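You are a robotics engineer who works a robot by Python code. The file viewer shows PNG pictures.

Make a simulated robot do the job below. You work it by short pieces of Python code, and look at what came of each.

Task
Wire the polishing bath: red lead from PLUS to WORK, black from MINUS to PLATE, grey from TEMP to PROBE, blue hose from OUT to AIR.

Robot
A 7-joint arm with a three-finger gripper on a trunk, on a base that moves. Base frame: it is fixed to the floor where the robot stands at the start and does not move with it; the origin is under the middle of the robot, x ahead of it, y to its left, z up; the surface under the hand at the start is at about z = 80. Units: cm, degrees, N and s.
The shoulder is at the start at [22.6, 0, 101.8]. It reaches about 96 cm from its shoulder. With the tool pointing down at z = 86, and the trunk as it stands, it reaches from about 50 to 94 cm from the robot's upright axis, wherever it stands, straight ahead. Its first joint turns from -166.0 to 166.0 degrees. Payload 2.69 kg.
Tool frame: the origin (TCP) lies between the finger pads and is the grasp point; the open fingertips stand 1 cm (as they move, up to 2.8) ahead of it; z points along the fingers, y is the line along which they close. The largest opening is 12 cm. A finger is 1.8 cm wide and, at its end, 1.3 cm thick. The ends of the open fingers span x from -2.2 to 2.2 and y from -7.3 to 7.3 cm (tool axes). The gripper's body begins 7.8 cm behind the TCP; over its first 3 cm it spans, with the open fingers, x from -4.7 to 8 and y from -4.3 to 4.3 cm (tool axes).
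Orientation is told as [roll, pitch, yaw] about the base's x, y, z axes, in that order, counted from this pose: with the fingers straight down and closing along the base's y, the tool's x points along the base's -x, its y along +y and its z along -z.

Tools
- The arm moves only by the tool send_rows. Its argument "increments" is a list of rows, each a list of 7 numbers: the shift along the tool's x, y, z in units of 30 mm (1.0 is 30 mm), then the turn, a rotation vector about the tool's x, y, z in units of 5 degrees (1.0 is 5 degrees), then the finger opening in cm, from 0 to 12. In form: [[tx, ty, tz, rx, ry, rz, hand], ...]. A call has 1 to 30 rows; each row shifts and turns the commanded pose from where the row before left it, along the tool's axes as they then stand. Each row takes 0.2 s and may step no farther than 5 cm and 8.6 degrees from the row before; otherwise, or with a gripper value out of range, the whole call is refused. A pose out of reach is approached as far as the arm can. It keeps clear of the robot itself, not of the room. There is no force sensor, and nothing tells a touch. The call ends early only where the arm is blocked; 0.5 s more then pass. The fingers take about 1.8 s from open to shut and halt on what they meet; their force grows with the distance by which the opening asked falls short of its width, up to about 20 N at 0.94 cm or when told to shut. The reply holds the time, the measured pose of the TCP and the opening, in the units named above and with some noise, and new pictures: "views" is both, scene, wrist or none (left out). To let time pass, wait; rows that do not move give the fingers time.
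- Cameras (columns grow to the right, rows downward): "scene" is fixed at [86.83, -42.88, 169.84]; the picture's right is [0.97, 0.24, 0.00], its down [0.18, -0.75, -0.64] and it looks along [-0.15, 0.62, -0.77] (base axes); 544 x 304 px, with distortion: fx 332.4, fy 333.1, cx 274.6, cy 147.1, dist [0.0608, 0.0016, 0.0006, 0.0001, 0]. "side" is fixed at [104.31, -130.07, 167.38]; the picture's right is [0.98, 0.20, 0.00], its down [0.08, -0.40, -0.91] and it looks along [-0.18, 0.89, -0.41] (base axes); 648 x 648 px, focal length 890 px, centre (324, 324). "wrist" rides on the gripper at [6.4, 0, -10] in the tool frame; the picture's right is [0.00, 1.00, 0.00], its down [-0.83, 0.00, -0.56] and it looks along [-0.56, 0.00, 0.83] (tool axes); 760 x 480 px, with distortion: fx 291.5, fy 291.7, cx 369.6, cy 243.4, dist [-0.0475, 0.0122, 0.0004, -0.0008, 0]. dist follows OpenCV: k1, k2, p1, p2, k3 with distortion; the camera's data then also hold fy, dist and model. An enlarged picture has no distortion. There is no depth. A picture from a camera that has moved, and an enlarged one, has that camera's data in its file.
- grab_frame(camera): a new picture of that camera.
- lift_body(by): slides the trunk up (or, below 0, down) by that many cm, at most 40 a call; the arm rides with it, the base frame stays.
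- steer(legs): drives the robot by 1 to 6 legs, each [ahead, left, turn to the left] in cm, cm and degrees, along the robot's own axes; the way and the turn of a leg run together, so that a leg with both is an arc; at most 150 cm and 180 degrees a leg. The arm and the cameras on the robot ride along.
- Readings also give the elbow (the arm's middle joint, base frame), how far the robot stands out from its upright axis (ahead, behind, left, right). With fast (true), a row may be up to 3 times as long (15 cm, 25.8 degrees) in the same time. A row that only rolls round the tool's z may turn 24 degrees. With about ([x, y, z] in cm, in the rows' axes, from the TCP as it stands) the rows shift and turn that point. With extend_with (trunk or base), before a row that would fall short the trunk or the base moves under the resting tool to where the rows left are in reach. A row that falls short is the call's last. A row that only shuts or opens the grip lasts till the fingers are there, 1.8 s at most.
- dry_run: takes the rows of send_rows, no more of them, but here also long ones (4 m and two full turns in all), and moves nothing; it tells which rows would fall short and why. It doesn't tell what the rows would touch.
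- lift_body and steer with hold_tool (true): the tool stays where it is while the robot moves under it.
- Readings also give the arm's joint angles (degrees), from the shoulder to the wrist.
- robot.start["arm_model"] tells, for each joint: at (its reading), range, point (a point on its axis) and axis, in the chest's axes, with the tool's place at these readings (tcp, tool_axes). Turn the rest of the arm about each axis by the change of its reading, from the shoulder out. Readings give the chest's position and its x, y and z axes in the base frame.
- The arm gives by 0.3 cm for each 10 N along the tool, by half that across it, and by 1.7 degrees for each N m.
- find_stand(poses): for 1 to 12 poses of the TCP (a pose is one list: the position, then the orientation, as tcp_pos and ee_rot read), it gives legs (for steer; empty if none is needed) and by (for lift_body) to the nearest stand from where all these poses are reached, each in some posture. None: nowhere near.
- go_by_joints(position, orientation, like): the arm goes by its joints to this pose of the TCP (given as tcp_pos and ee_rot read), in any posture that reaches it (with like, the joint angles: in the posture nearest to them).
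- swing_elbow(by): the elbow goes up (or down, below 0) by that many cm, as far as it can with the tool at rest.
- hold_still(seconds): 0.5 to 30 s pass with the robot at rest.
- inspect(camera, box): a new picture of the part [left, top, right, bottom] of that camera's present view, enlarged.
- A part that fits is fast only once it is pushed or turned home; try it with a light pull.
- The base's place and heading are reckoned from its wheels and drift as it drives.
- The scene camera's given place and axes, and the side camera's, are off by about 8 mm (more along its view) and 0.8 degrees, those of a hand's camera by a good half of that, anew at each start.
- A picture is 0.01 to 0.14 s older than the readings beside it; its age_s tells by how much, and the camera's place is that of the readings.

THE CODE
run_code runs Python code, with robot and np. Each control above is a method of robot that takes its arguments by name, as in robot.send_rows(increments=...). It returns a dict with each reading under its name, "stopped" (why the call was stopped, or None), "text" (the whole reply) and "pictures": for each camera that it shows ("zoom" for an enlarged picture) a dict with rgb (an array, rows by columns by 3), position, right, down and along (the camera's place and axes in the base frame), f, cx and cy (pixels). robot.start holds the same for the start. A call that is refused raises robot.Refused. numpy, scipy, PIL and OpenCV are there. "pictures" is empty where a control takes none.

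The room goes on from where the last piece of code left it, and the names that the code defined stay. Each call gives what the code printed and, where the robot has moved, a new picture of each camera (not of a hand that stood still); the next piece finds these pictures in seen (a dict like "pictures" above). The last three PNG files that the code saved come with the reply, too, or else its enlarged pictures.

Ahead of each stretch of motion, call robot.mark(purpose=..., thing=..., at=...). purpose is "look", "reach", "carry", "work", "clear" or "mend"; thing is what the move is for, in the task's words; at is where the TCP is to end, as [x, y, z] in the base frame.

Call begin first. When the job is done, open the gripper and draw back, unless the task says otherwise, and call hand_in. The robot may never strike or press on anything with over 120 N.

Request:
begin()

```text
The code runs in /workdir/runs/start0.
time: 0.0
tcp_pos: [51.36, -12.6, 100.07]
ee_rot: [0.0, 0.0, 0.1]
grip_width: 12.02
joint angles: [85.9, 96.5, -54.5, 127.2, -61.5, 113.1, -130.7]
elbow: [28.36, -35.54, 107.59]
trunk travel left (down, up): [-59.5, 1.8]
robot x, y, heading: [0.17, -0.3, 0.3]
stands out: [56.7, 30.6, 30.6, 42.1]
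chest position: [12.65, 0.05, 101.92]
chest axes: [[1.0, 0.0, 0.0], [0.0, 1.0, 0.0], [0.0, 0.0, 1.0]]
at 0 s; pictures: scene, wrist, side
```

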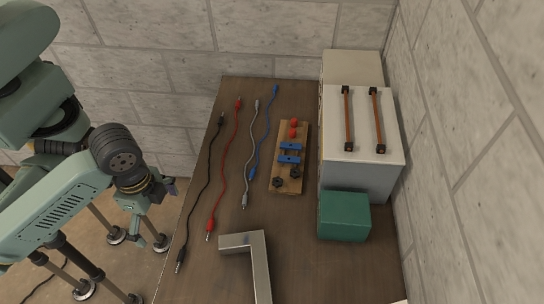

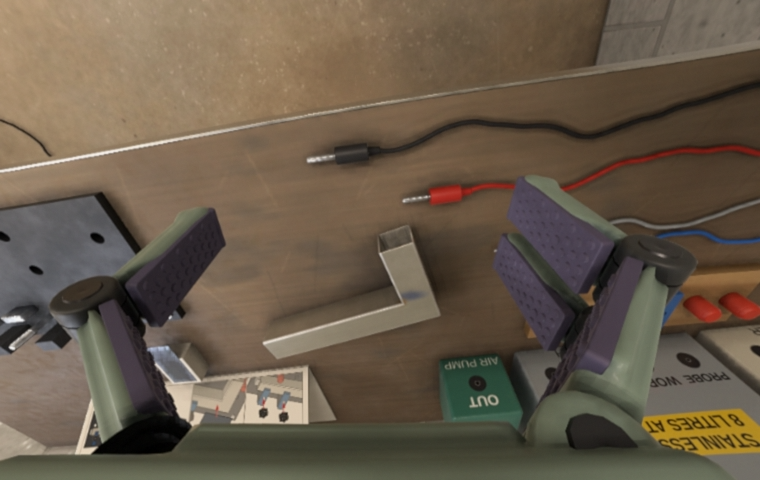

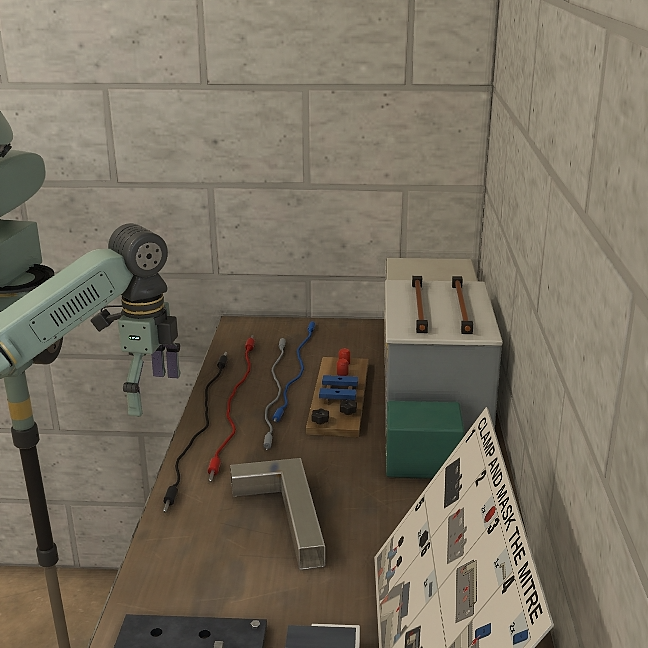

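```python
import json
print(robot.start.keys())
for k,v in robot.start.items():
    if k!='pictures' and k!='text': print(k,v)
for c,p in robot.start['pictures'].items():
    print(c,{k:(v if k!='rgb' else v.shape) for k,v in p.items()})
print([m for m in dir(robot) if not m.startswith('_')])
r=robot.inspect(camera='wrist',box=[420,300,760,480])
r=robot.inspect(camera='scene',box=[160,40,420,300])
r=robot.inspect(camera='side',box=[140,240,520,600])
```

```text
dict_keys(['stopped', 'text', 'time', 'tcp_pos', 'ee_rot', 'grip_width', 'joint angles', 'elbow', 'trunk travel left (down, up)', 'robot x, y, heading', 'stands out', 'chest position', 'chest axes', 'pictures', 'arm_model'])
stopped None
time 0.0
tcp_pos [51.36, -12.6, 100.07]
ee_rot [0.0, 0.0, 0.1]
grip_width 12.02
joint angles [85.9, 96.5, -54.5, 127.2, -61.5, 113.1, -130.7]
elbow [28.36, -35.54, 107.59]
trunk travel left (down, up) [-59.5, 1.8]
robot x, y, heading [0.17, -0.3, 0.3]
stands out [56.7, 30.6, 30.6, 42.1]
chest position [12.65, 0.05, 101.92]
chest axes [[1.0, 0.0, 0.0], [0.0, 1.0, 0.0], [0.0, 0.0, 1.0]]
arm_model {'at': [85.86, 96.47, -54.48, 127.19, -61.53, 113.06, -130.68], 'range': [[-164.0, 164.0], [-66.0, 124.0], [-147.0, 147.0], [2.0, 147.0], [-164.0, 164.0], [-115.0, 115.0], [-172.0, 172.0]], 'point': [[10.0, 0.0, 10.0], [10.0, 0.0, 0.0], [10.78, -10.7, 1.22], [15.43, -35.24, 6.09], [24.26, -29.72, 12.15], [38.94, -12.64, 21.75], [38.94, -12.64, 14.75]], 'axis': [[0.0, 0.0, -1.0], [-0.9974, -0.0722, 0.0], [0.0718, -0.991, 0.1127], [-0.5861, 0.0495, 0.8088], [0.5996, 0.6978, 0.3918], [-0.7584, 0.6517, 0.0], [0.0001, 0.0001, -1.0]], 'slides': [False, False, False, False, False, False, False], 'tcp': [38.94, -12.64, -1.79], 'tool_axes': [[-1.0, -0.0001, -0.0001], [-0.0001, 1.0, 0.0001], [0.0001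, 0.0001, -1.0]]}
scene {'position': array([ 86.83, -42.88, 169.84]), 'right': array([0.9718, 0.236 , 0.    ]), 'down': array([ 0.1819, -0.7493, -0.6368]), 'along': array([-0.1503,  0.6188, -0.771 ]), 'f': 332.4, 'cx': 274.6, 'cy': 147.1, 'fy': 333.1, 'dist': array([0.0608, 0.0016, 0.0006, 0.0001, 0.    ]), 'model': 'radial', 'age_s': 0.119, 'rgb': (304, 544, 3)}
wrist {'position': array([ 45.16, -12.53, 109.94]), 'right': array([-4.1e-03,  1.0e+00,  4.0e-04]), 'down': array([0.8301, 0.0032, 0.5577]), 'along': array([ 0.5577,  0.0026, -0.8301]), 'f': 291.5, 'cx': 369.6, 'cy': 243.4, 'fy': 291.7, 'dist': array([-0.0475,  0.0122,  0.0004, -0.0008,  0.    ]), 'model': 'radial', 'age_s': 0.043, 'rgb': (480, 760, 3)}
side {'position': array([ 104.31, -130.07,  167.38]), 'right': array([0.9797, 0.2003, 0.    ]), 'down': array([ 0.0827, -0.4044, -0.9108]), 'along': array([-0.1825,  0.8924, -0.4128]), 'f': 890.2, 'cx': 324.0, 'cy': 324.0, 'age_s': 0.08, 'rgb': (648, 648, 3)}
['Refused', 'start']
at 0 s; pictures: 002_zoom.png, 003_zoom.png, 004_zoom.png
```

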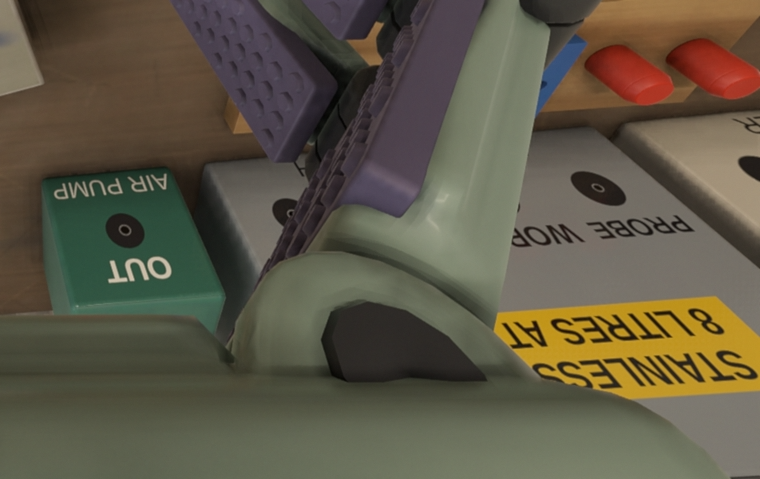

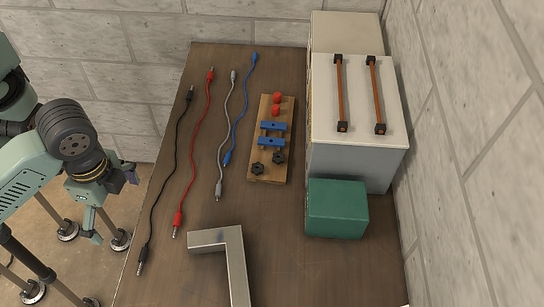

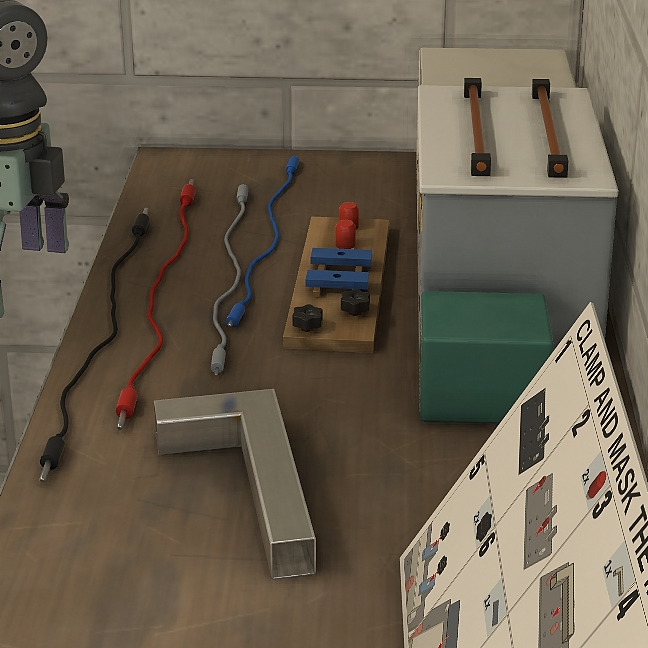

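```python
import cv2
from PIL import Image, ImageDraw
from scipy.spatial.transform import Rotation as Rot
def ray(p,u,v):
    f=p['f']; fy=p.get('fy',f)
    if p.get('dist') is not None and np.any(np.array(p['dist'])!=0):
        K=np.array([[f,0,p['cx']],[0,fy,p['cy']],[0,0,1.]])
        x,y=cv2.undistortPointsIter(np.array([[[u,v]]],float),K,np.array(p['dist'],float),None,None,(3,50,1e-9))[0,0]
    else: x,y=(u-p['cx'])/f,(v-p['cy'])/fy
    d=np.array(p['along'])+x*np.array(p['right'])+y*np.array(p['down'])
    return np.array(p['position'],float),d/np.linalg.norm(d)
def proj(p,X):
    d=np.array(X,float)-p['position']; z=d@p['along']; x=d@p['right']/z; y=d@p['down']/z
    if p.get('dist') is not None:
        k1,k2,p1,p2,k3=p['dist']; r2=x*x+y*y; s=1+k1*r2+k2*r2*r2+k3*r2**3
        x,y=x*s+2*p1*x*y+p2*(r2+2*x*x), y*s+p1*(r2+2*y*y)+2*p2*x*y
    return np.array([p['cx']+p['f']*x,p['cy']+p.get('fy',p['f'])*y])
def onp(p,u,v,val,ax=2):
    o,d=ray(p,u,v); return o+d*(val-o[ax])/d[ax]
def tri(obs):
    A=np.zeros((3,3));b=np.zeros(3);rs=[]
    for p,u,v in obs:
        o,d=ray(p,u,v);M=np.eye(3)-np.outer(d,d);A+=M;b+=M@o;rs.append((o,M))
    X=np.linalg.solve(A,b)
    return X,[round(float(np.linalg.norm(M@(X-o))),2) for o,M in rs]
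np.set_printoptions(precision=2,suppress=True,linewidth=150)
S=robot.start['pictures']
def zoom(cam,box,name=None):
    r=robot.inspect(camera=cam,box=[int(b) for b in box]); p=r['pictures']['zoom']
    if name: Image.fromarray(p['rgb']).save(name)
    return p
zA=zoom('wrist',[290,120,480,240],'a.png')
zB=zoom('side',[150,410,300,530],'b.png')
zC=zoom('side',[200,305,350,455],'c.png')
print({k:(v if k!='rgb' else v.shape) for k,v in zA.items()})
for n,obs in dict(blacktip=[(S['scene'],176.5,274),(S['side'],165,512),(S['wrist'],307,160.5)],
   redtip=[(S['scene'],207,241),(S['side'],210,481),(S['wrist'],403,201.5)],
   greytip=[(S['scene'],244,209),(S['side'],267,450),(S['wrist'],494,251)],
   ).items():
    print(n,tri(obs))
```

```text
{'position': array([ 45.16, -12.53, 109.94]), 'right': array([-0.,  1.,  0.]), 'down': array([0.83, 0.  , 0.56]), 'along': array([ 0.56,  0.  , -0.83]), 'f': 1145.5, 'cx': 317.5, 'cy': 492.1, 'age_s': 0.043, 'rgb': (479, 760, 3)}
blacktip (array([ 54.86, -18.96,  80.2 ]), [0.39, 0.44, 0.05])
redtip (array([59.32, -8.75, 80.14]), [0.41, 0.32, 0.16])
greytip (array([66.3 ,  3.41, 79.76]), [0.33, 0.3, 0.2])
at 0 s; pictures: a.png, b.png, c.png
```

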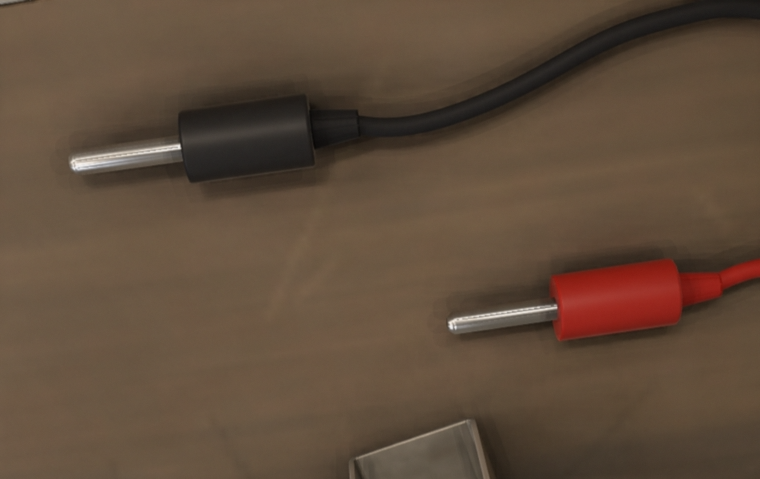

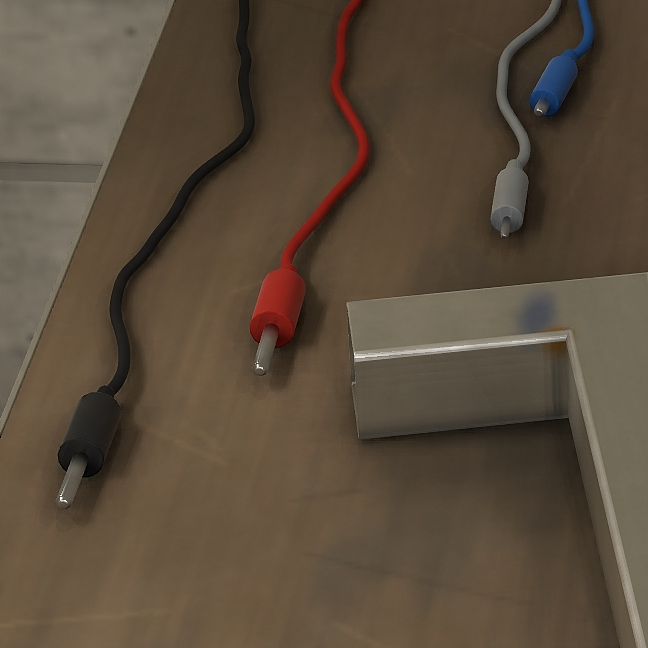

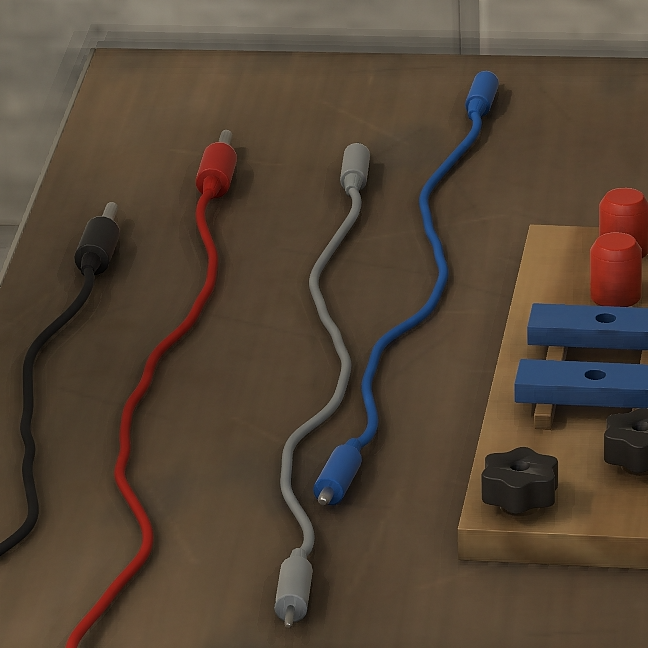

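```python
zD=zoom('scene',[200,70,310,132],'a.png')
zE=zoom('scene',[220,150,330,212],'b.png')
zF=zoom('wrist',[600,260,760,420],'c.png')
for n,(u,v) in dict(bt=(72,164),bf=(184,147),bb=(311,132),br=(359,123),rt=(450,325),rf=(557,310),rb=(680,292),rr=(722,284)).items():
    print(n,onp(zA,u,v,80.2))
for n,(u,v) in dict(bt=(62,504),bf=(79,459),rt=(261,371),rf=(271,329),gt=(505,235),gf=(507,219),blt=(540,110),blf=(545,101)).items():
    print(n,onp(zB,u,v,80.2))
for n,(u,v) in dict(bt=(112,205),bb=(92,258),rt=(227,133),rb=(213,182),gf=(357,151),gb=(354,177),blf=(486,78),blb=(480,104)).items():
    print(n,onp(zC,u,v,80.1))
for n,obs in dict(pumpTL=[(S['scene'],319.5,191),(S['side'],388,401)],pumpTnear=[(S['scene'],319.5,225),(S['side'],388,437)],
   bathTopNear=[(S['scene'],322,161),(S['side'],385,341)],bathTopNearR=[(S['scene'],405,166),(S['side'],502,343)],bathTopFar=[(S['scene'],322,85),(S['side'],385,281)],
   psTopFar=[(S['scene'],323,49),(S['side'],387,258)],boardNL=[(S['scene'],268.5,190),(S['side'],306,429)],boardNR=[(S['scene'],301.5,193),(S['side'],359,431)],
   boardFL=[(S['scene'],281,119),(S['side'],323,357)],boardFR=[(S['scene'],309,121),(S['side'],369,359)],red1=[(S['scene'],293.5,129),(S['side'],342,361)],red2=[(S['scene'],294.5,120),(S['side'],344,351)],
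   tableFar=[(S['scene'],222,75.5),(S['side'],222,316)]).items():
    print(n,tri(obs))
```

```text
bt [ 54.8  -18.92  80.2 ]
bf [ 54.34 -15.95  80.2 ]
bb [ 53.94 -12.65  80.2 ]
br [ 53.7  -11.42  80.2 ]
rt [59.39 -8.69 80.2 ]
rf [58.91 -5.69 80.2 ]
rb [58.35 -2.32 80.2 ]
rr [58.11 -1.19 80.2 ]
bt [ 55.19 -18.9   80.2 ]
bf [ 54.8  -16.08  80.2 ]
rt [59.76 -9.09 80.2 ]
rf [59.23 -6.19 80.2 ]
gt [66.66  2.46 80.2 ]
gf [66.42  3.69 80.2 ]
blt [65.54 12.68 80.2 ]
blf [65.56 13.49 80.2 ]
bt [47.47 39.27 80.1 ]
bb [48.28 33.33 80.1 ]
rt [50.89 48.86 80.1 ]
rb [51.8  42.92 80.1 ]
gf [58.23 48.07 80.1 ]
gb [58.84 44.97 80.1 ]
blf [62.93 58.6  80.1 ]
blb [63.34 55.19 80.1 ]
pumpTL (array([87.38,  9.65, 88.57]), [0.12, 0.12])
pumpTnear (array([88.87,  0.02, 87.03]), [0.0, 0.0])
bathTopNear (array([86.38, 11.99, 99.37]), [0.07, 0.07])
bathTopNearR (array([107.06,  15.03,  99.7 ]), [0.41, 0.41])
bathTopFar (array([81.78, 44.47, 97.83]), [0.02, 0.02])
psTopFar (array([78.56, 71.93, 92.91]), [0.02, 0.02])
boardNL (array([71.62, 12.08, 79.4 ]), [0.13, 0.13])
boardNR (array([81.81, 13.44, 79.39]), [0.09, 0.09])
boardFL (array([68.23, 44.63, 78.43]), [0.12, 0.12])
boardFR (array([78.59, 46.34, 78.14]), [0.09, 0.09])
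red1 (array([74.05, 37.98, 81.31]), [0.16, 0.16])
red2 (array([73.63, 42.21, 81.62]), [0.08, 0.08])
tableFar (array([37.31, 65.93, 76.69]), [0.67, 0.67])
at 0 s; pictures: a.png, b.png, c.png
```

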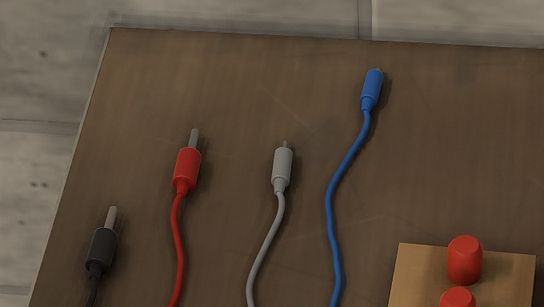

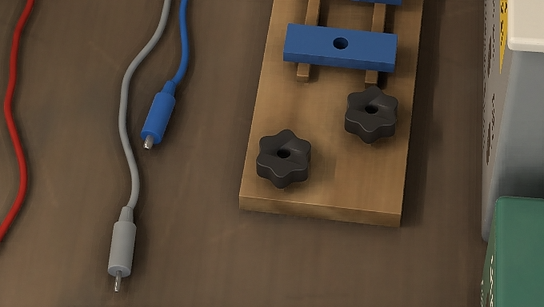

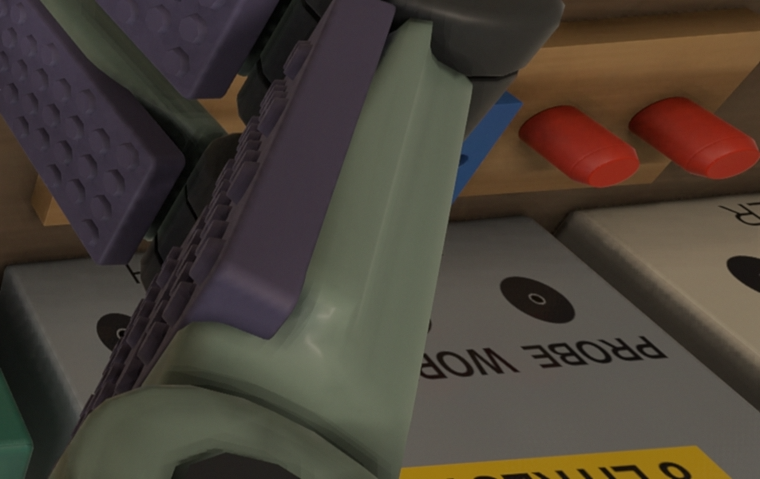

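```python
from scipy.optimize import least_squares
AM=robot.start['arm_model']
q0=np.array(AM['at']);PT=np.array(AM['point']);AX=np.array(AM['axis']);AX/=np.linalg.norm(AX,axis=1)[:,None];RG=np.array(AM['range'])
T0=np.array(AM['tcp']);R0m=np.array(AM['tool_axes']).T
def fk(q,full=False):
    R=np.eye(3);t=np.zeros(3);pts=[]
    for i in range(7):
        pts.append(R@PT[i]+t)
        Ri=Rot.from_rotvec(AX[i]*np.radians(q[i]-q0[i])).as_matrix()
        t=t+R@(PT[i]-Ri@PT[i]);R=R@Ri
    return (R@T0+t,R@R0m,pts) if full else (R@T0+t,R@R0m)
RD=np.diag([-1.,1,-1])
def Rof(rpy): return Rot.from_euler('xyz',rpy,degrees=True).as_matrix()@RD
def rpyof(R): return Rot.from_matrix(R@RD.T).as_euler('xyz',degrees=True)
def Rty(tilt,yaw): return Rof([0,-tilt,yaw])
print(Rty(18,0))
def ik(P,R,base,seed,w=0.02,zc=101.92):
    bx,by,bh=base;Rb=Rot.from_euler('z',bh,degrees=True).as_matrix()
    ch=np.array([bx,by,0])+Rb@np.array([12.6,0,zc])
    Pl=Rb.T@(np.array(P)-ch);Rl=Rb.T@R
    mid=RG.mean(1);half=(RG[:,1]-RG[:,0])/2
    def f(q):
        p,r=fk(q)
        return np.r_[p-Pl,Rot.from_matrix(r@Rl.T).as_rotvec()*57.3,w*((q-mid)/half)**4*5]
    s=least_squares(f,np.clip(seed,RG[:,0]+.1,RG[:,1]-.1),bounds=(RG[:,0],RG[:,1]))
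    el=Rb@fk(s.x,True)[2][3]+ch
    return s.x,np.linalg.norm(s.fun[:6]),el
TH=8.5
U=np.array([np.cos(np.radians(TH)),np.sin(np.radians(TH)),0]);V=np.array([-U[1],U[0],0]);Z=np.array([0,0,1.])
def B(u,v,z): return u*U+v*V+z*Z
poses={'redF':(B(57.5,35,82),98.5),'PSfar':(B(84,54,87),8.5),'PSnear':(B(84,38,87),8.5),'redN':(B(57.4,-11.5,82),-81.5),'WORK':(B(84,19,87),8.5),'blkF':(B(52.6,26,82),98.5),'blkN':(B(51.4,-21,82),-81.5),
'PLATE':(B(84,12,87),8.5),'gryN':(B(66,-3.5,82),-81.5),'OUT':(B(84,-8,87),8.5),'bluF':(B(70.8,46,82),98.5),'AIR':(B(84,4,87),8.5)}
for ub,vb,h in [(0,20,8.5),(3,15,8.5)]:
  b=B(ub,vb,0);base=(b[0],b[1],h);print('base',base)
  for n,(P,y) in poses.items():
    out=[]
    for seed in ([80,90,-55,100,-60,90,-130],[80,90,-55,100,118,-90,50-y]):
        q,e,el=ik(P,Rty(18,y),base,np.array(seed,float))
        out.append(f"{np.round(q).astype(int)} e={e:.1f} el={np.round(el).astype(int)}")
    print(n.ljust(7),' | '.join(out))
```

```text
[[-0.95  0.    0.31]
 [ 0.    1.    0.  ]
 [-0.31  0.   -0.95]]
base (np.float64(-2.9561882225922127), np.float64(19.78031726723834), 8.5)
redF    [  46   92  -86  140  -90   75 -172] e=8.1 el=[ 50   4 103] | [ 53  88 -85 132  96 -77 -12] e=0.0 el=[ 47   0 101]
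PSfar   [   1   98  -90   66  -99   86 -115] e=0.0 el=[ 54  31 107] | [  1  96 -87  66  78 -87  65] e=0.0 el=[ 54  31 106]
PSnear  [  25   98  -87   86  -98   85 -118] e=0.0 el=[ 55  16 107] | [ 25  96 -86  86  80 -86  61] e=0.0 el=[ 55  16 106]
redN    [ 95 101 -93 119 -98  90 -65] e=0.0 el=[ 25 -12 109] | [ 95 100 -92 119  82 -91 115] e=0.0 el=[ 25 -12 108]
WORK    [  48   96  -85   93  -96   82 -134] e=0.0 el=[ 49   3 106] | [ 48  94 -83  93  82 -84  46] e=0.0 el=[ 49   3 105]
blkF    [  47   61  -60  147  -84  115 -172] e=10.2 el=[47  6 86] | [ 73  89 -85 142 100 -77 -22] e=0.0 el=[ 38  -8 102]
blkN    [ 107   99  -92  115 -101   87  -81] e=0.0 el=[ 17 -13 107] | [107  98 -91 115  79 -88  99] e=0.0 el=[ 17 -13 107]
PLATE   [  55   96  -85   92  -95   81 -142] e=0.0 el=[ 47   0 106] | [ 54  94 -83  92  83 -83  38] e=0.0 el=[ 47   0 105]
gryN    [ 76 102 -95 111 -95  92 -55] e=0.0 el=[ 36  -8 109] | [ 76 101 -94 111  84 -92 125] e=0.0 el=[ 36  -8 109]
OUT     [  65   94  -84   75  -91   79 -169] e=0.0 el=[ 42  -5 105] | [ 65  92 -81  75  86 -82  10] e=0.0 el=[ 42  -5 104]
bluF    [  27  100  -95  118  -90   64 -172] e=12.6 el=[ 54  15 108] | [ 28  88 -85 100  95 -79 -19] e=0.0 el=[ 54  14 101]
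AIR     [  60   95  -84   87  -94   80 -152] e=0.0 el=[ 44  -3 105] | [ 60  93 -82  87  84 -82  28] e=0.0 el=[ 44  -3 104]
base (np.float64(0.7499064231415908), np.float64(15.278666183817585), 8.5)
redF    [  42   89  -85  138  -90   77 -172] e=3.7 el=[ 55   2 102] | [ 45  89 -85 134  93 -77  -1] e=0.0 el=[ 54   0 101]
PSfar   [  -5   98  -91   64  -99   87 -111] e=0.0 el=[ 57  30 107] | [ -5  97 -88  64  78 -88  69] e=0.0 el=[ 57  30 106]
PSnear  [  20   98  -88   88  -99   86 -111] e=0.0 el=[ 59  15 107] | [ 20  97 -86  88  80 -87  68] e=0.0 el=[ 59  15 107]
redN    [ 96 102 -91 129 -97  91 -57] e=0.0 el=[ 28 -16 109] | [ 96 101 -91 129  83 -92 123] e=0.0 el=[ 28 -16 109]
WORK    [  46   97  -85  100  -97   83 -125] e=0.0 el=[ 54   0 107] | [ 46  95 -84 100  82 -85  55] e=0.0 el=[ 54   0 106]
blkF    [  43   58  -63  147  -89  115 -172] e=6.0 el=[51  3 84] | [ 65  89 -84 147  97 -76  -9] e=0.0 el=[ 46 -10 101]
blkN    [ 112  100  -91  127 -100   88  -74] e=0.0 el=[ 19 -17 108] | [112  99 -90 127  80 -89 106] e=0.0 el=[ 18 -17 108]
PLATE   [  54   96  -84  100  -96   82 -133] e=0.0 el=[ 51  -4 106] | [ 53  95 -83 100  83 -84  47] e=0.0 el=[ 51  -4 105]
gryN    [ 76 103 -94 120 -93  93 -46] e=0.0 el=[ 40 -12 110] | [ 76 103 -93 120  86 -93 134] e=0.0 el=[ 40 -12 110]
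OUT     [  69   94  -84   88  -92   80 -159] e=0.0 el=[ 44 -11 105] | [ 68  92 -81  88  86 -82  20] e=0.0 el=[ 44 -11 104]
bluF    [  22   97  -92  114  -90   68 -172] e=9.2 el=[ 59  14 106] | [ 23  88 -85 101  93 -78 -12] e=0.0 el=[ 59  13 101]
AIR     [  61   95  -84   97  -95   81 -143] e=0.0 el=[ 48  -8 106] | [ 61  94 -82  97  84 -83  37] e=0.0 el=[ 48  -8 105]
at 0 s; pictures: none, as the robot has not moved
```

```python
def uv(X): return np.array([X@U,X@V,X[2]])
for px in [(165,177),(190,179),(120,174)]:
    print('floor/wall',uv(onp(S['scene'],*px,0)))
print('table far',uv(onp(S['scene'],222,75.5,79.2)),uv(onp(S['side'],222,316,79.2)))
print('edge',uv(onp(S['wrist'],0,172,79.2)),uv(onp(S['wrist'],380,104,79.2)),uv(onp(S['wrist'],755,44,79.2)))
for i in range(5):
    r=robot.grab_frame(camera='wrist');p=r['pictures']['wrist']
    print(r.get('tcp_pos'),r.get('ee_rot'),p['position'],np.round(p['along'],4).tolist(),np.round(p['right'],4).tolist())
print(r['text'])
W0=p
zP0=zoom('wrist',[420,340,540,430],'a.png')
zP1=zoom('wrist',[640,320,760,400],'b.png')
```

```text
floor/wall [ 2.15 54.83  0.  ]
floor/wall [17.67 54.68  0.  ]
floor/wall [-25.65  54.7    0.  ]
table far [46.84 56.8  79.2 ] [48.37 53.65 79.2 ]
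edge [ 47.56 -62.01  79.2 ] [ 47.29 -18.68  79.2 ] [46.86 15.42 79.2 ]
None None [ 45.16 -12.53 109.94] [0.5577, 0.0026, -0.8301] [-0.0041, 1.0, 0.0004]
None None [ 45.16 -12.53 109.94] [0.5577, 0.0026, -0.8301] [-0.0041, 1.0, 0.0004]
None None [ 45.16 -12.53 109.94] [0.5577, 0.0026, -0.8301] [-0.0041, 1.0, 0.0004]
None None [ 45.16 -12.53 109.94] [0.5577, 0.0026, -0.8301] [-0.0041, 1.0, 0.0004]
None None [ 45.16 -12.53 109.94] [0.5577, 0.0026, -0.8301] [-0.0041, 1.0, 0.0004]
taken
at 0 s; pictures: a.png, b.png
```

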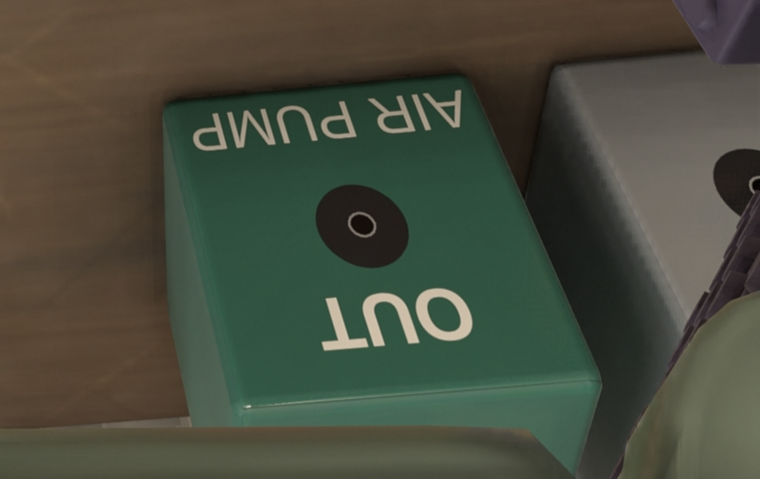

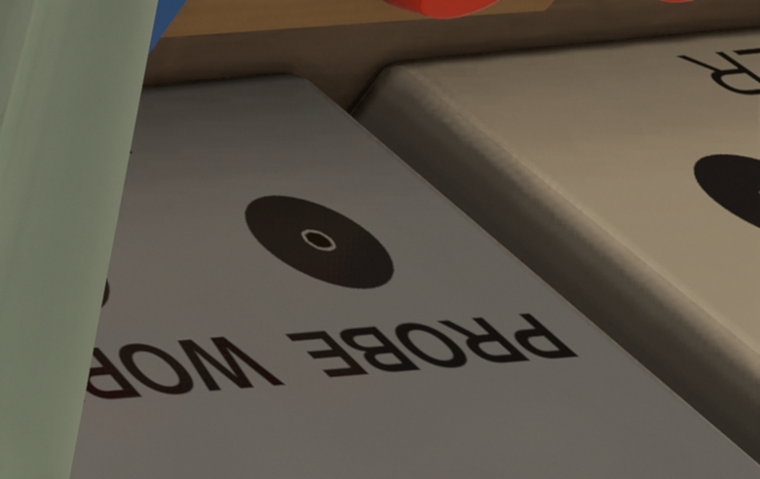

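```python
zG=zoom('side',[80,270,230,420])
im=Image.fromarray(zG['rgb']);d=ImageDraw.Draw(im)
tp=np.array(robot.start['tcp_pos']);Rt=Rof(robot.start['ee_rot'])
for pt in [(0,0,0),(0.9,-6,1),(-0.9,-6,1),(2.2,6,1),(-2.2,6,1),(-4.7,0,-7.8),(-4.7,0,-10.8),(8,0,-7.8),(6.4,0,-10),(0,-4.3,-7.8),(0,0,-16.5)]:
    a=proj(zG,tp+Rt@np.array(pt));d.ellipse([a[0]-3,a[1]-3,a[0]+3,a[1]+3],outline='red');d.text((a[0]+4,a[1]),str(pt),fill='yellow')
im.save('a.png')
zH=zoom('wrist',[470,160,670,360],'b.png')
zI=zoom('wrist',[90,190,290,340],'c.png')
```

```text
at 0 s; pictures: a.png, b.png, c.png
```

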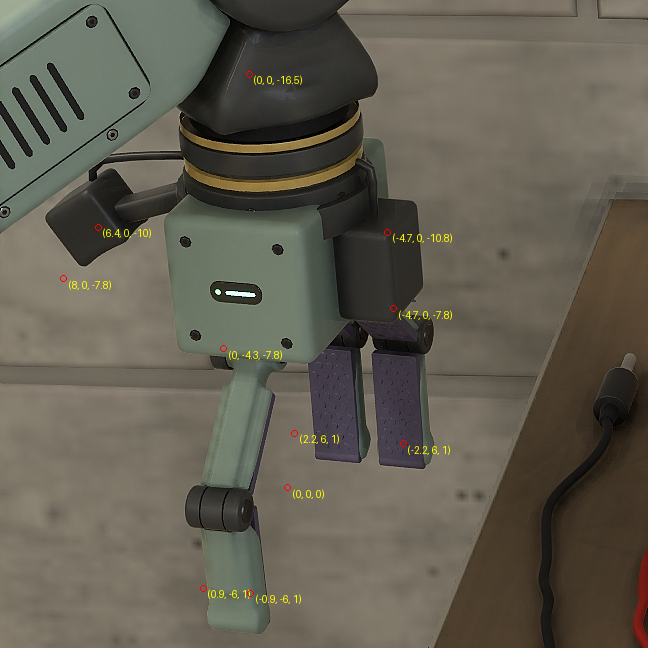

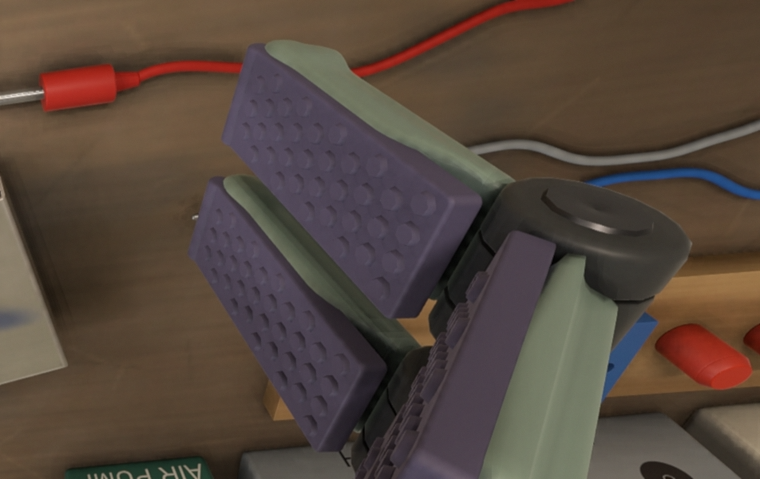

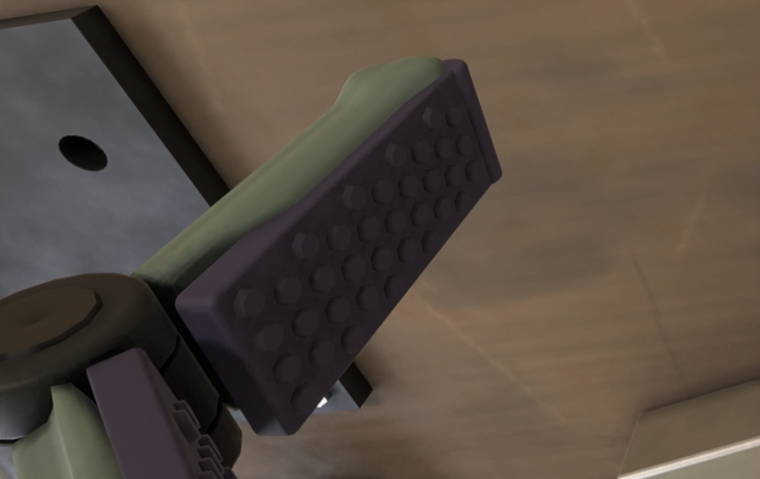

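```python
CAMP=np.array([6.4,0,-10.]);ca,sa=0.8301,0.5577
RC=np.array([[0,1,0],[-ca,0,-sa],[-sa,0,ca]]).T   # columns right, down, along in tool frame
def toolcam(p):
    q=dict(p);q['position']=CAMP;q['right'],q['down'],q['along']=RC.T;return q
def camtool(p):
    Rw=np.array([p['right'],p['down'],p['along']]).T;R=Rw@RC.T
    return np.array(p['position'])-R@CAMP,R
print(camtool(W0)[0],rpyof(camtool(W0)[1]))
for u,v in [(465,62),(501,178),(178,300),(258,435)]: print('thumb',onp(toolcam(zI),u,v,-6.0,1))
for u,v in [(250,45),(223,140),(212,178),(190,252),(455,197),(395,317)]: print('fing',onp(toolcam(zH),u,v,6.0,1))
LOG={}
def show(r): print({k:r[k] for k in ['stopped','time','tcp_pos','ee_rot','grip_width','joint angles','elbow','robot x, y, heading'] if k in r})
robot.mark(purpose='reach',thing='red lead',at=[50.5,9.5,100])
r=robot.steer(legs=[[-1.0,13.9,9.0]]);show(r);last=r
W1=robot.grab_frame(camera='wrist')['pictures']['wrist']
print(camtool(W1)[0],rpyof(camtool(W1)[1]))
```

```text
[ 51.56 -12.5   99.94] [ 0.02 -0.    0.24]
thumb [ 1.31 -6.   -0.01]
thumb [-0.39 -6.   -0.07]
thumb [ 1.67 -6.   -4.76]
thumb [ 0.15 -6.   -4.81]
fing [2.17 6.   1.11]
fing [0.33 6.   1.05]
fing [-0.5   6.    1.04]
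fing [-2.32  6.    1.02]
fing [ 2.37  6.   -3.94]
fing [ 0.66  6.   -4.02]
{'stopped': None, 'time': 1.9, 'tcp_pos': [50.87, 9.21, 99.94], 'ee_rot': [0.0, 0.1, 9.1], 'grip_width': 12.02, 'joint angles': [85.9, 96.5, -54.5, 127.2, -61.5, 113.1, -130.7], 'elbow': [31.23, -16.83, 107.86], 'robot x, y, heading': [-2.03, 13.63, 8.9]}
[50.75  9.22 99.92] [0.01 0.12 9.38]
at 2 s; pictures: scene, wrist, side
```

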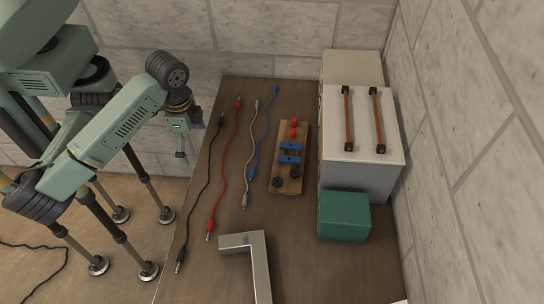

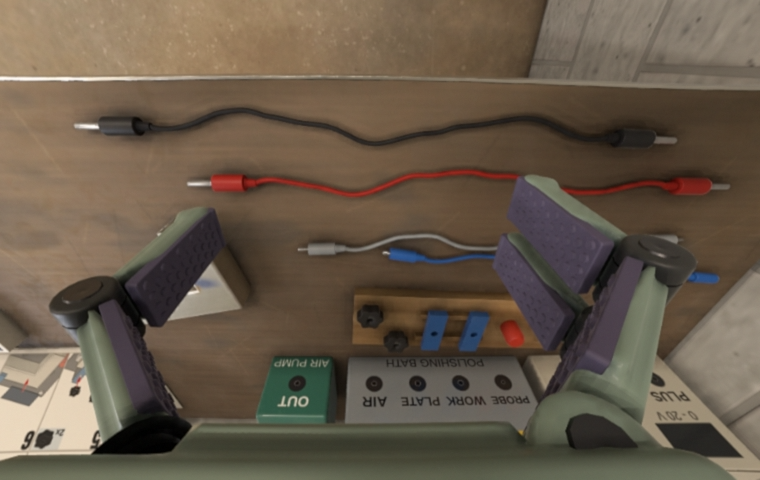

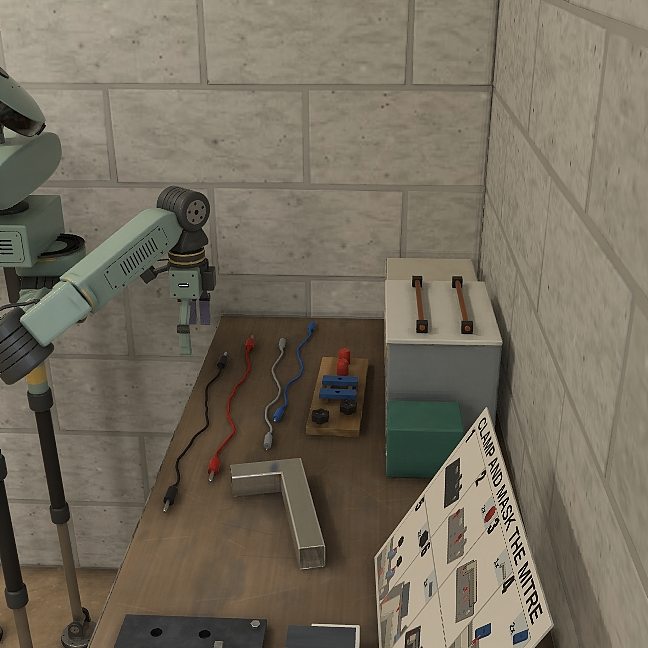

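```python
z1a=zoom('wrist',[340,345,530,425],'a.png')
z1b=zoom('wrist',[630,350,750,430],'b.png')
z1c=zoom('wrist',[590,110,750,210],'c.png')
z1d=zoom('wrist',[245,350,365,425])
z1e=zoom('wrist',[60,100,280,210])
z1f=zoom('wrist',[290,215,440,285])
z1g=zoom('wrist',[640,215,750,295])
```

```text
at 2 s; pictures: a.png, b.png, c.png
```

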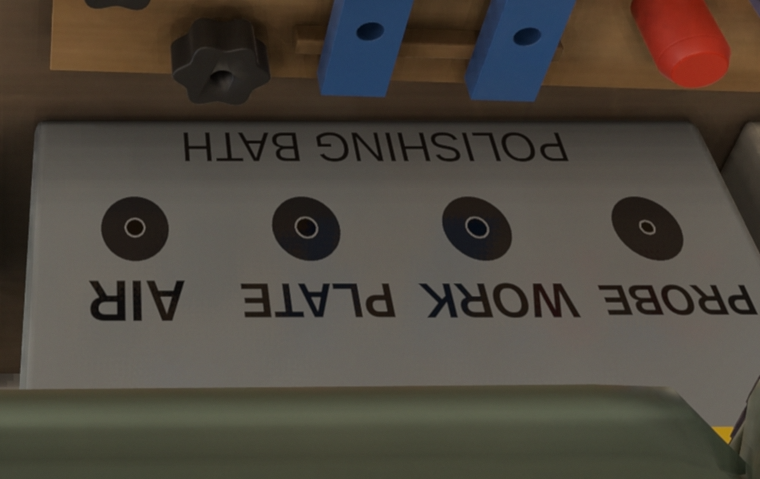

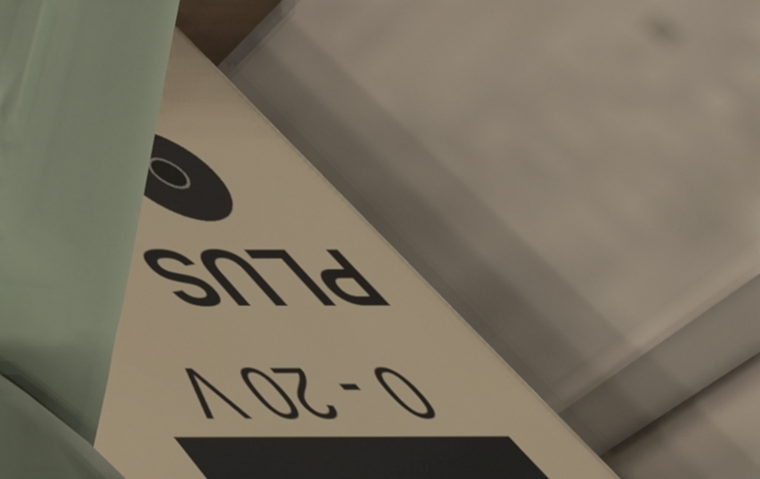

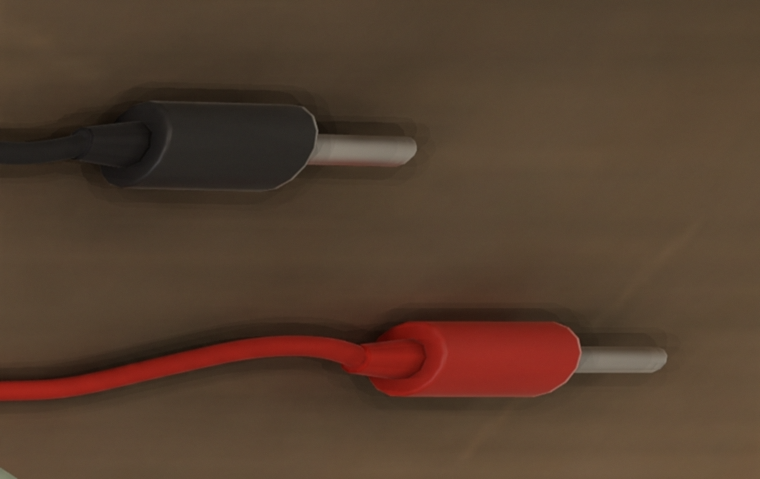

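```python
TH=9.0
U=np.array([np.cos(np.radians(TH)),np.sin(np.radians(TH)),0]);V=np.array([-U[1],U[0],0])
def onu(p,px,py,uu):
    o,d=ray(p,px,py);return o+d*(uu-o@U)/(d@U)
X,e=tri([(zP1,319,240),(z1a,647,227)]);print('PROBE',uv(X),e)
X,e=tri([(zP0,362,224),(W1,297,383)]);print('OUT',uv(X),e)
X,e=tri([(zA,70,164),(W1,74.5,125.7)]);print('blk tip',uv(X),e)
X,e=tri([(zA,448,325),(W1,187.5,183.5)]);print('red tip',uv(X),e)
for n,p,px in [('AIR',z1a,(135,227.5)),('PLATE',z1a,(306.5,227)),('WORK',z1a,(477,227)),('PROBE',z1a,(647,227)),('PLUS',z1b,(170,173))]:
    print(n,uv(onu(p,*px,87.3)))
print('bath bottom',uv(onp(z1a,40,122,79.2)),uv(onp(z1a,690,124,79.2)))
for n,px in dict(rt=(667,358),rf=(556,358),rb=(403,358),rr=(357,359),bt=(417,149),bf=(290,147),bb=(134,144)).items(): print(n,uv(onp(z1c,*px,80.2)))
print('edge',[uv(onp(W1,*px,79.2)) for px in [(5,80),(380,77),(750,88)]])
Image.fromarray(z1d['rgb']).save('a.png');Image.fromarray(z1e['rgb']).save('b.png');Image.fromarray(z1f['rgb']).save('c.png')
```

```text
PROBE [87.15 21.96 85.18] [0.07, 0.07]
OUT [86.86 -9.53 85.47] [0.06, 0.06]
blk tip [ 50.86 -27.    81.42] [0.05, 0.05]
red tip [ 56.81 -17.99  81.29] [0.05, 0.05]
AIR [87.3   2.12 85.26]
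PLATE [87.3   8.77 85.22]
WORK [87.3  15.39 85.2 ]
PROBE [87.3  22.01 85.17]
PLUS [87.3  46.65 85.08]
bath bottom [89.38 -1.97 79.2 ] [89.35 26.79 79.2 ]
rt [57.   42.08 80.2 ]
rf [57.02 39.34 80.2 ]
rb [57.04 35.57 80.2 ]
rr [57.08 34.45 80.2 ]
bt [52.09 32.83 80.2 ]
bf [52.07 29.94 80.2 ]
bb [52.02 26.4  80.2 ]
edge [array([ 47.23, -33.55,  79.2 ]), array([47.17,  2.12, 79.2 ]), array([47.37, 38.06, 79.2 ])]
at 2 s; pictures: a.png, b.png, c.png
```

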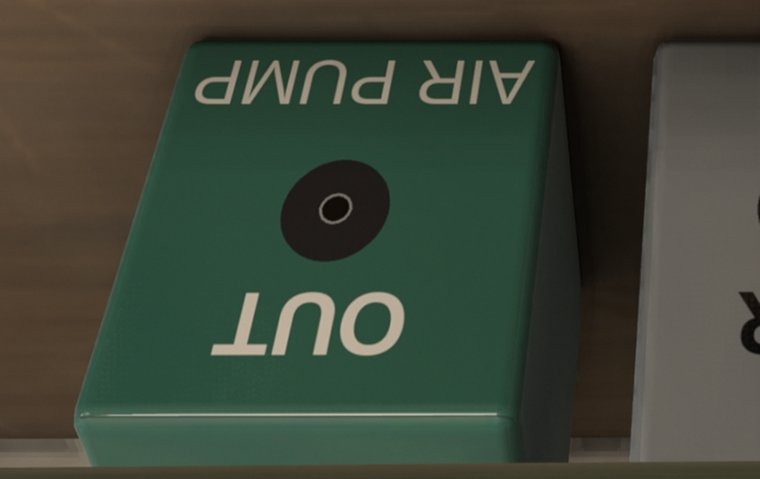

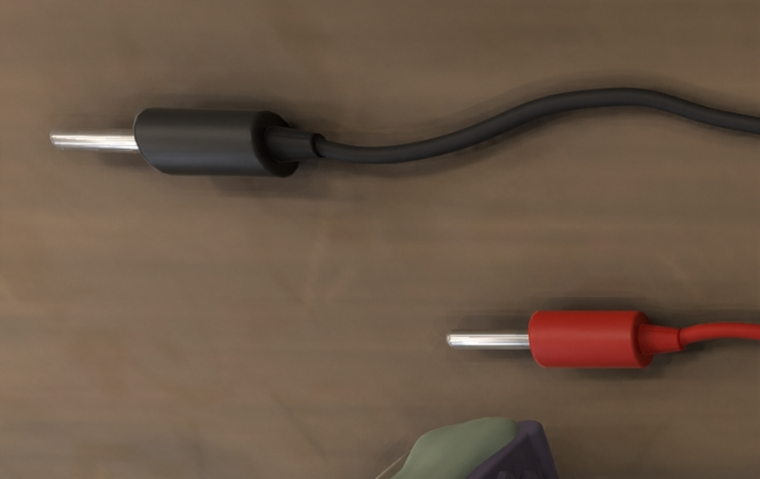

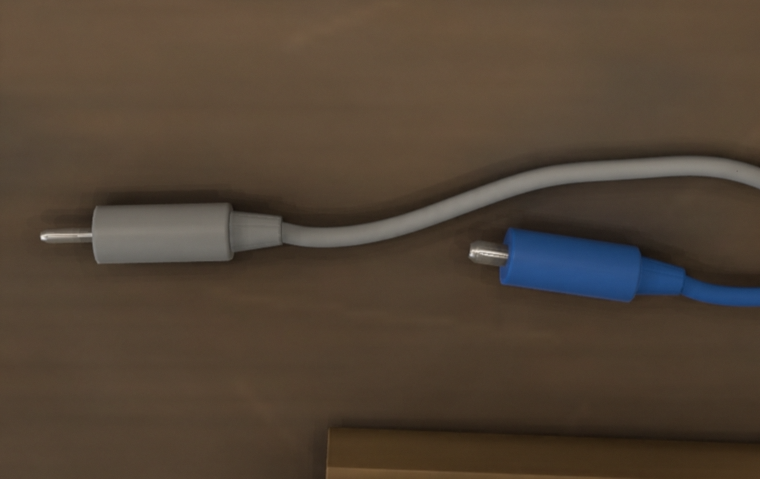

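```python
BASE=(-2.03,13.63,8.95)
def fkw(q,zc=101.92):
    Rb=Rot.from_euler('z',BASE[2],degrees=True).as_matrix();ch=np.array([BASE[0],BASE[1],0])+Rb@np.array([12.6,0,zc])
    p,r,pts=fk(np.array(q),True);return Rb@p+ch,Rb@r,[Rb@x+ch for x in pts]
qn=np.array(last['joint angles'])
Pv=B(56,24,96);Rv=Rty(15,80)
qg,e,el=ik(Pv,Rv,BASE,np.array([60,90,-80,130,95,-80,0.]));print(qg,e,el)
for s in np.linspace(0,1,11):
    p,r,pts=fkw(qn+(qg-qn)*s);a=np.array(last['tcp_pos']);dd=(Pv-a)/np.linalg.norm(Pv-a)
    print(round(s,1),uv(p),np.linalg.norm((p-a)-dd*((p-a)@dd)).round(1),uv(pts[3]))
print(last['chest position'],last['chest axes'])
```

```text
[ 59.08  98.65 -63.08 131.86 113.21 -88.58   6.61] 0.0001866988607819207 [ 45.37  -7.97 108.91]
0.0 [ 51.62   1.07 100.13] 0.2 [ 28.1  -21.49 108.03]
0.1 [ 51.15  12.91 101.99] 4.8 [ 29.77 -21.17 108.12]
0.2 [ 49.75  22.66 108.15] 13.0 [ 31.43 -20.78 108.21]
0.3 [ 49.94  28.75 116.66] 22.1 [ 33.06 -20.31 108.3 ]
0.4 [ 53.27  31.25 124.4 ] 29.4 [ 34.66 -19.77 108.39]
0.5 [ 59.41  31.41 128.33] 33.3 [ 36.24 -19.15 108.47]
0.6 [ 66.19  30.75 126.75] 32.9 [ 37.78 -18.45 108.56]
0.7 [ 70.6   30.14 120.01] 28.4 [ 39.29 -17.68 108.65]
0.8 [ 70.31  29.42 110.44] 20.3 [ 40.76 -16.85 108.74]
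0.9 [ 64.85  27.69 101.42] 10.1 [ 42.19 -15.94 108.82]
1.0 [56. 24. 96.] 0.0 [ 43.57 -14.97 108.91]
[10.38, 15.49, 101.77] [[0.9874, 0.1584, 0.0], [-0.1584, 0.9874, -0.0002], [0.0, 0.0002, 1.0]]
at 2 s; pictures: none, as the robot has not moved
```

```python
robot.mark(purpose='reach',thing='red lead',at=Pv.round(1).tolist())
try:
    r=robot.go_by_joints(position=Pv.tolist(),orientation=rpyof(Rv).tolist(),like=qg.tolist());show(r);last=r;print(r['text'])
except robot.Refused as e: print('refused',e)
```

```text
{'stopped': None, 'time': 8.8, 'tcp_pos': [51.51, 32.33, 96.03], 'ee_rot': [0.1, -15.3, 80.1], 'grip_width': 12.02, 'joint angles': [58.0, 96.3, -61.9, 131.8, 112.2, -90.9, 7.6], 'elbow': [46.29, -7.64, 107.31], 'robot x, y, heading': [-2.04, 13.67, 8.9]}
time: 8.8
tcp_pos: [51.51, 32.33, 96.03]
ee_rot: [0.1, -15.3, 80.1]
grip_width: 12.02
joint angles: [58.0, 96.3, -61.9, 131.8, 112.2, -90.9, 7.6]
elbow: [46.29, -7.64, 107.31]
trunk travel left (down, up): [-59.5, 1.8]
robot x, y, heading: [-2.04, 13.67, 8.9]
stands out: [63.4, 30.6, 30.6, 35.4]
chest position: [10.37, 15.52, 101.78]
chest axes: [[0.9873, 0.1586, 0.0], [-0.1586, 0.9873, 0.0], [0.0, 0.0, 1.0]]
at 9 s; pictures: scene, wrist, side
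```

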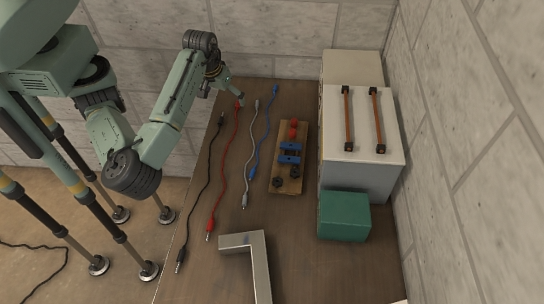

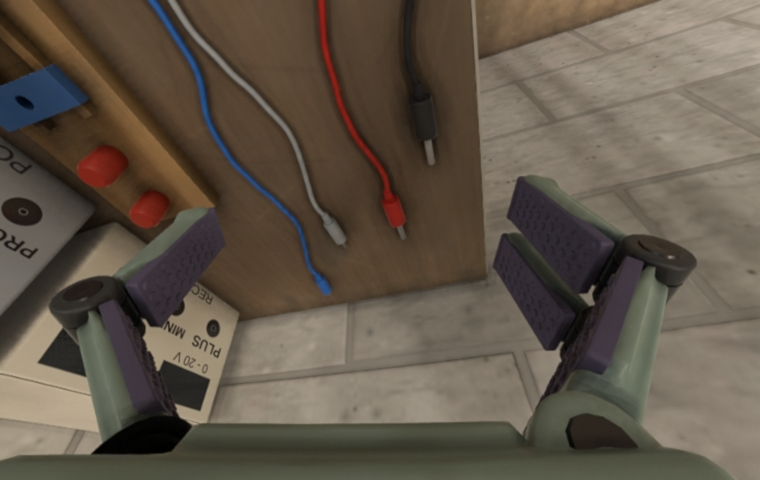

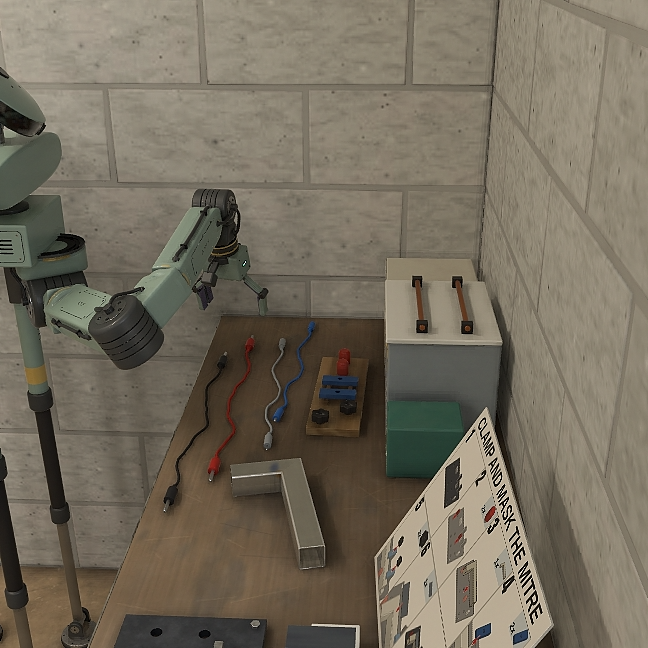

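```python
W2=seen['wrist'];print(camtool(W2)[0],rpyof(camtool(W2)[1]));print(fkw(last['joint angles'])[0],rpyof(fkw(last['joint angles'])[1]))
z2a=zoom('wrist',[300,80,470,260],'a.png')
z2b=zoom('wrist',[150,280,270,356],'b.png')
z2c=zoom('wrist',[0,170,120,246],'c.png')
z2d=zoom('wrist',[270,200,420,305])
```

```text
[51.53 32.59 96.02] [ -0.05 -15.08  80.33]
[51.57 32.45 96.12] [  0.09 -15.24  79.87]
at 9 s; pictures: a.png, b.png, c.png
```

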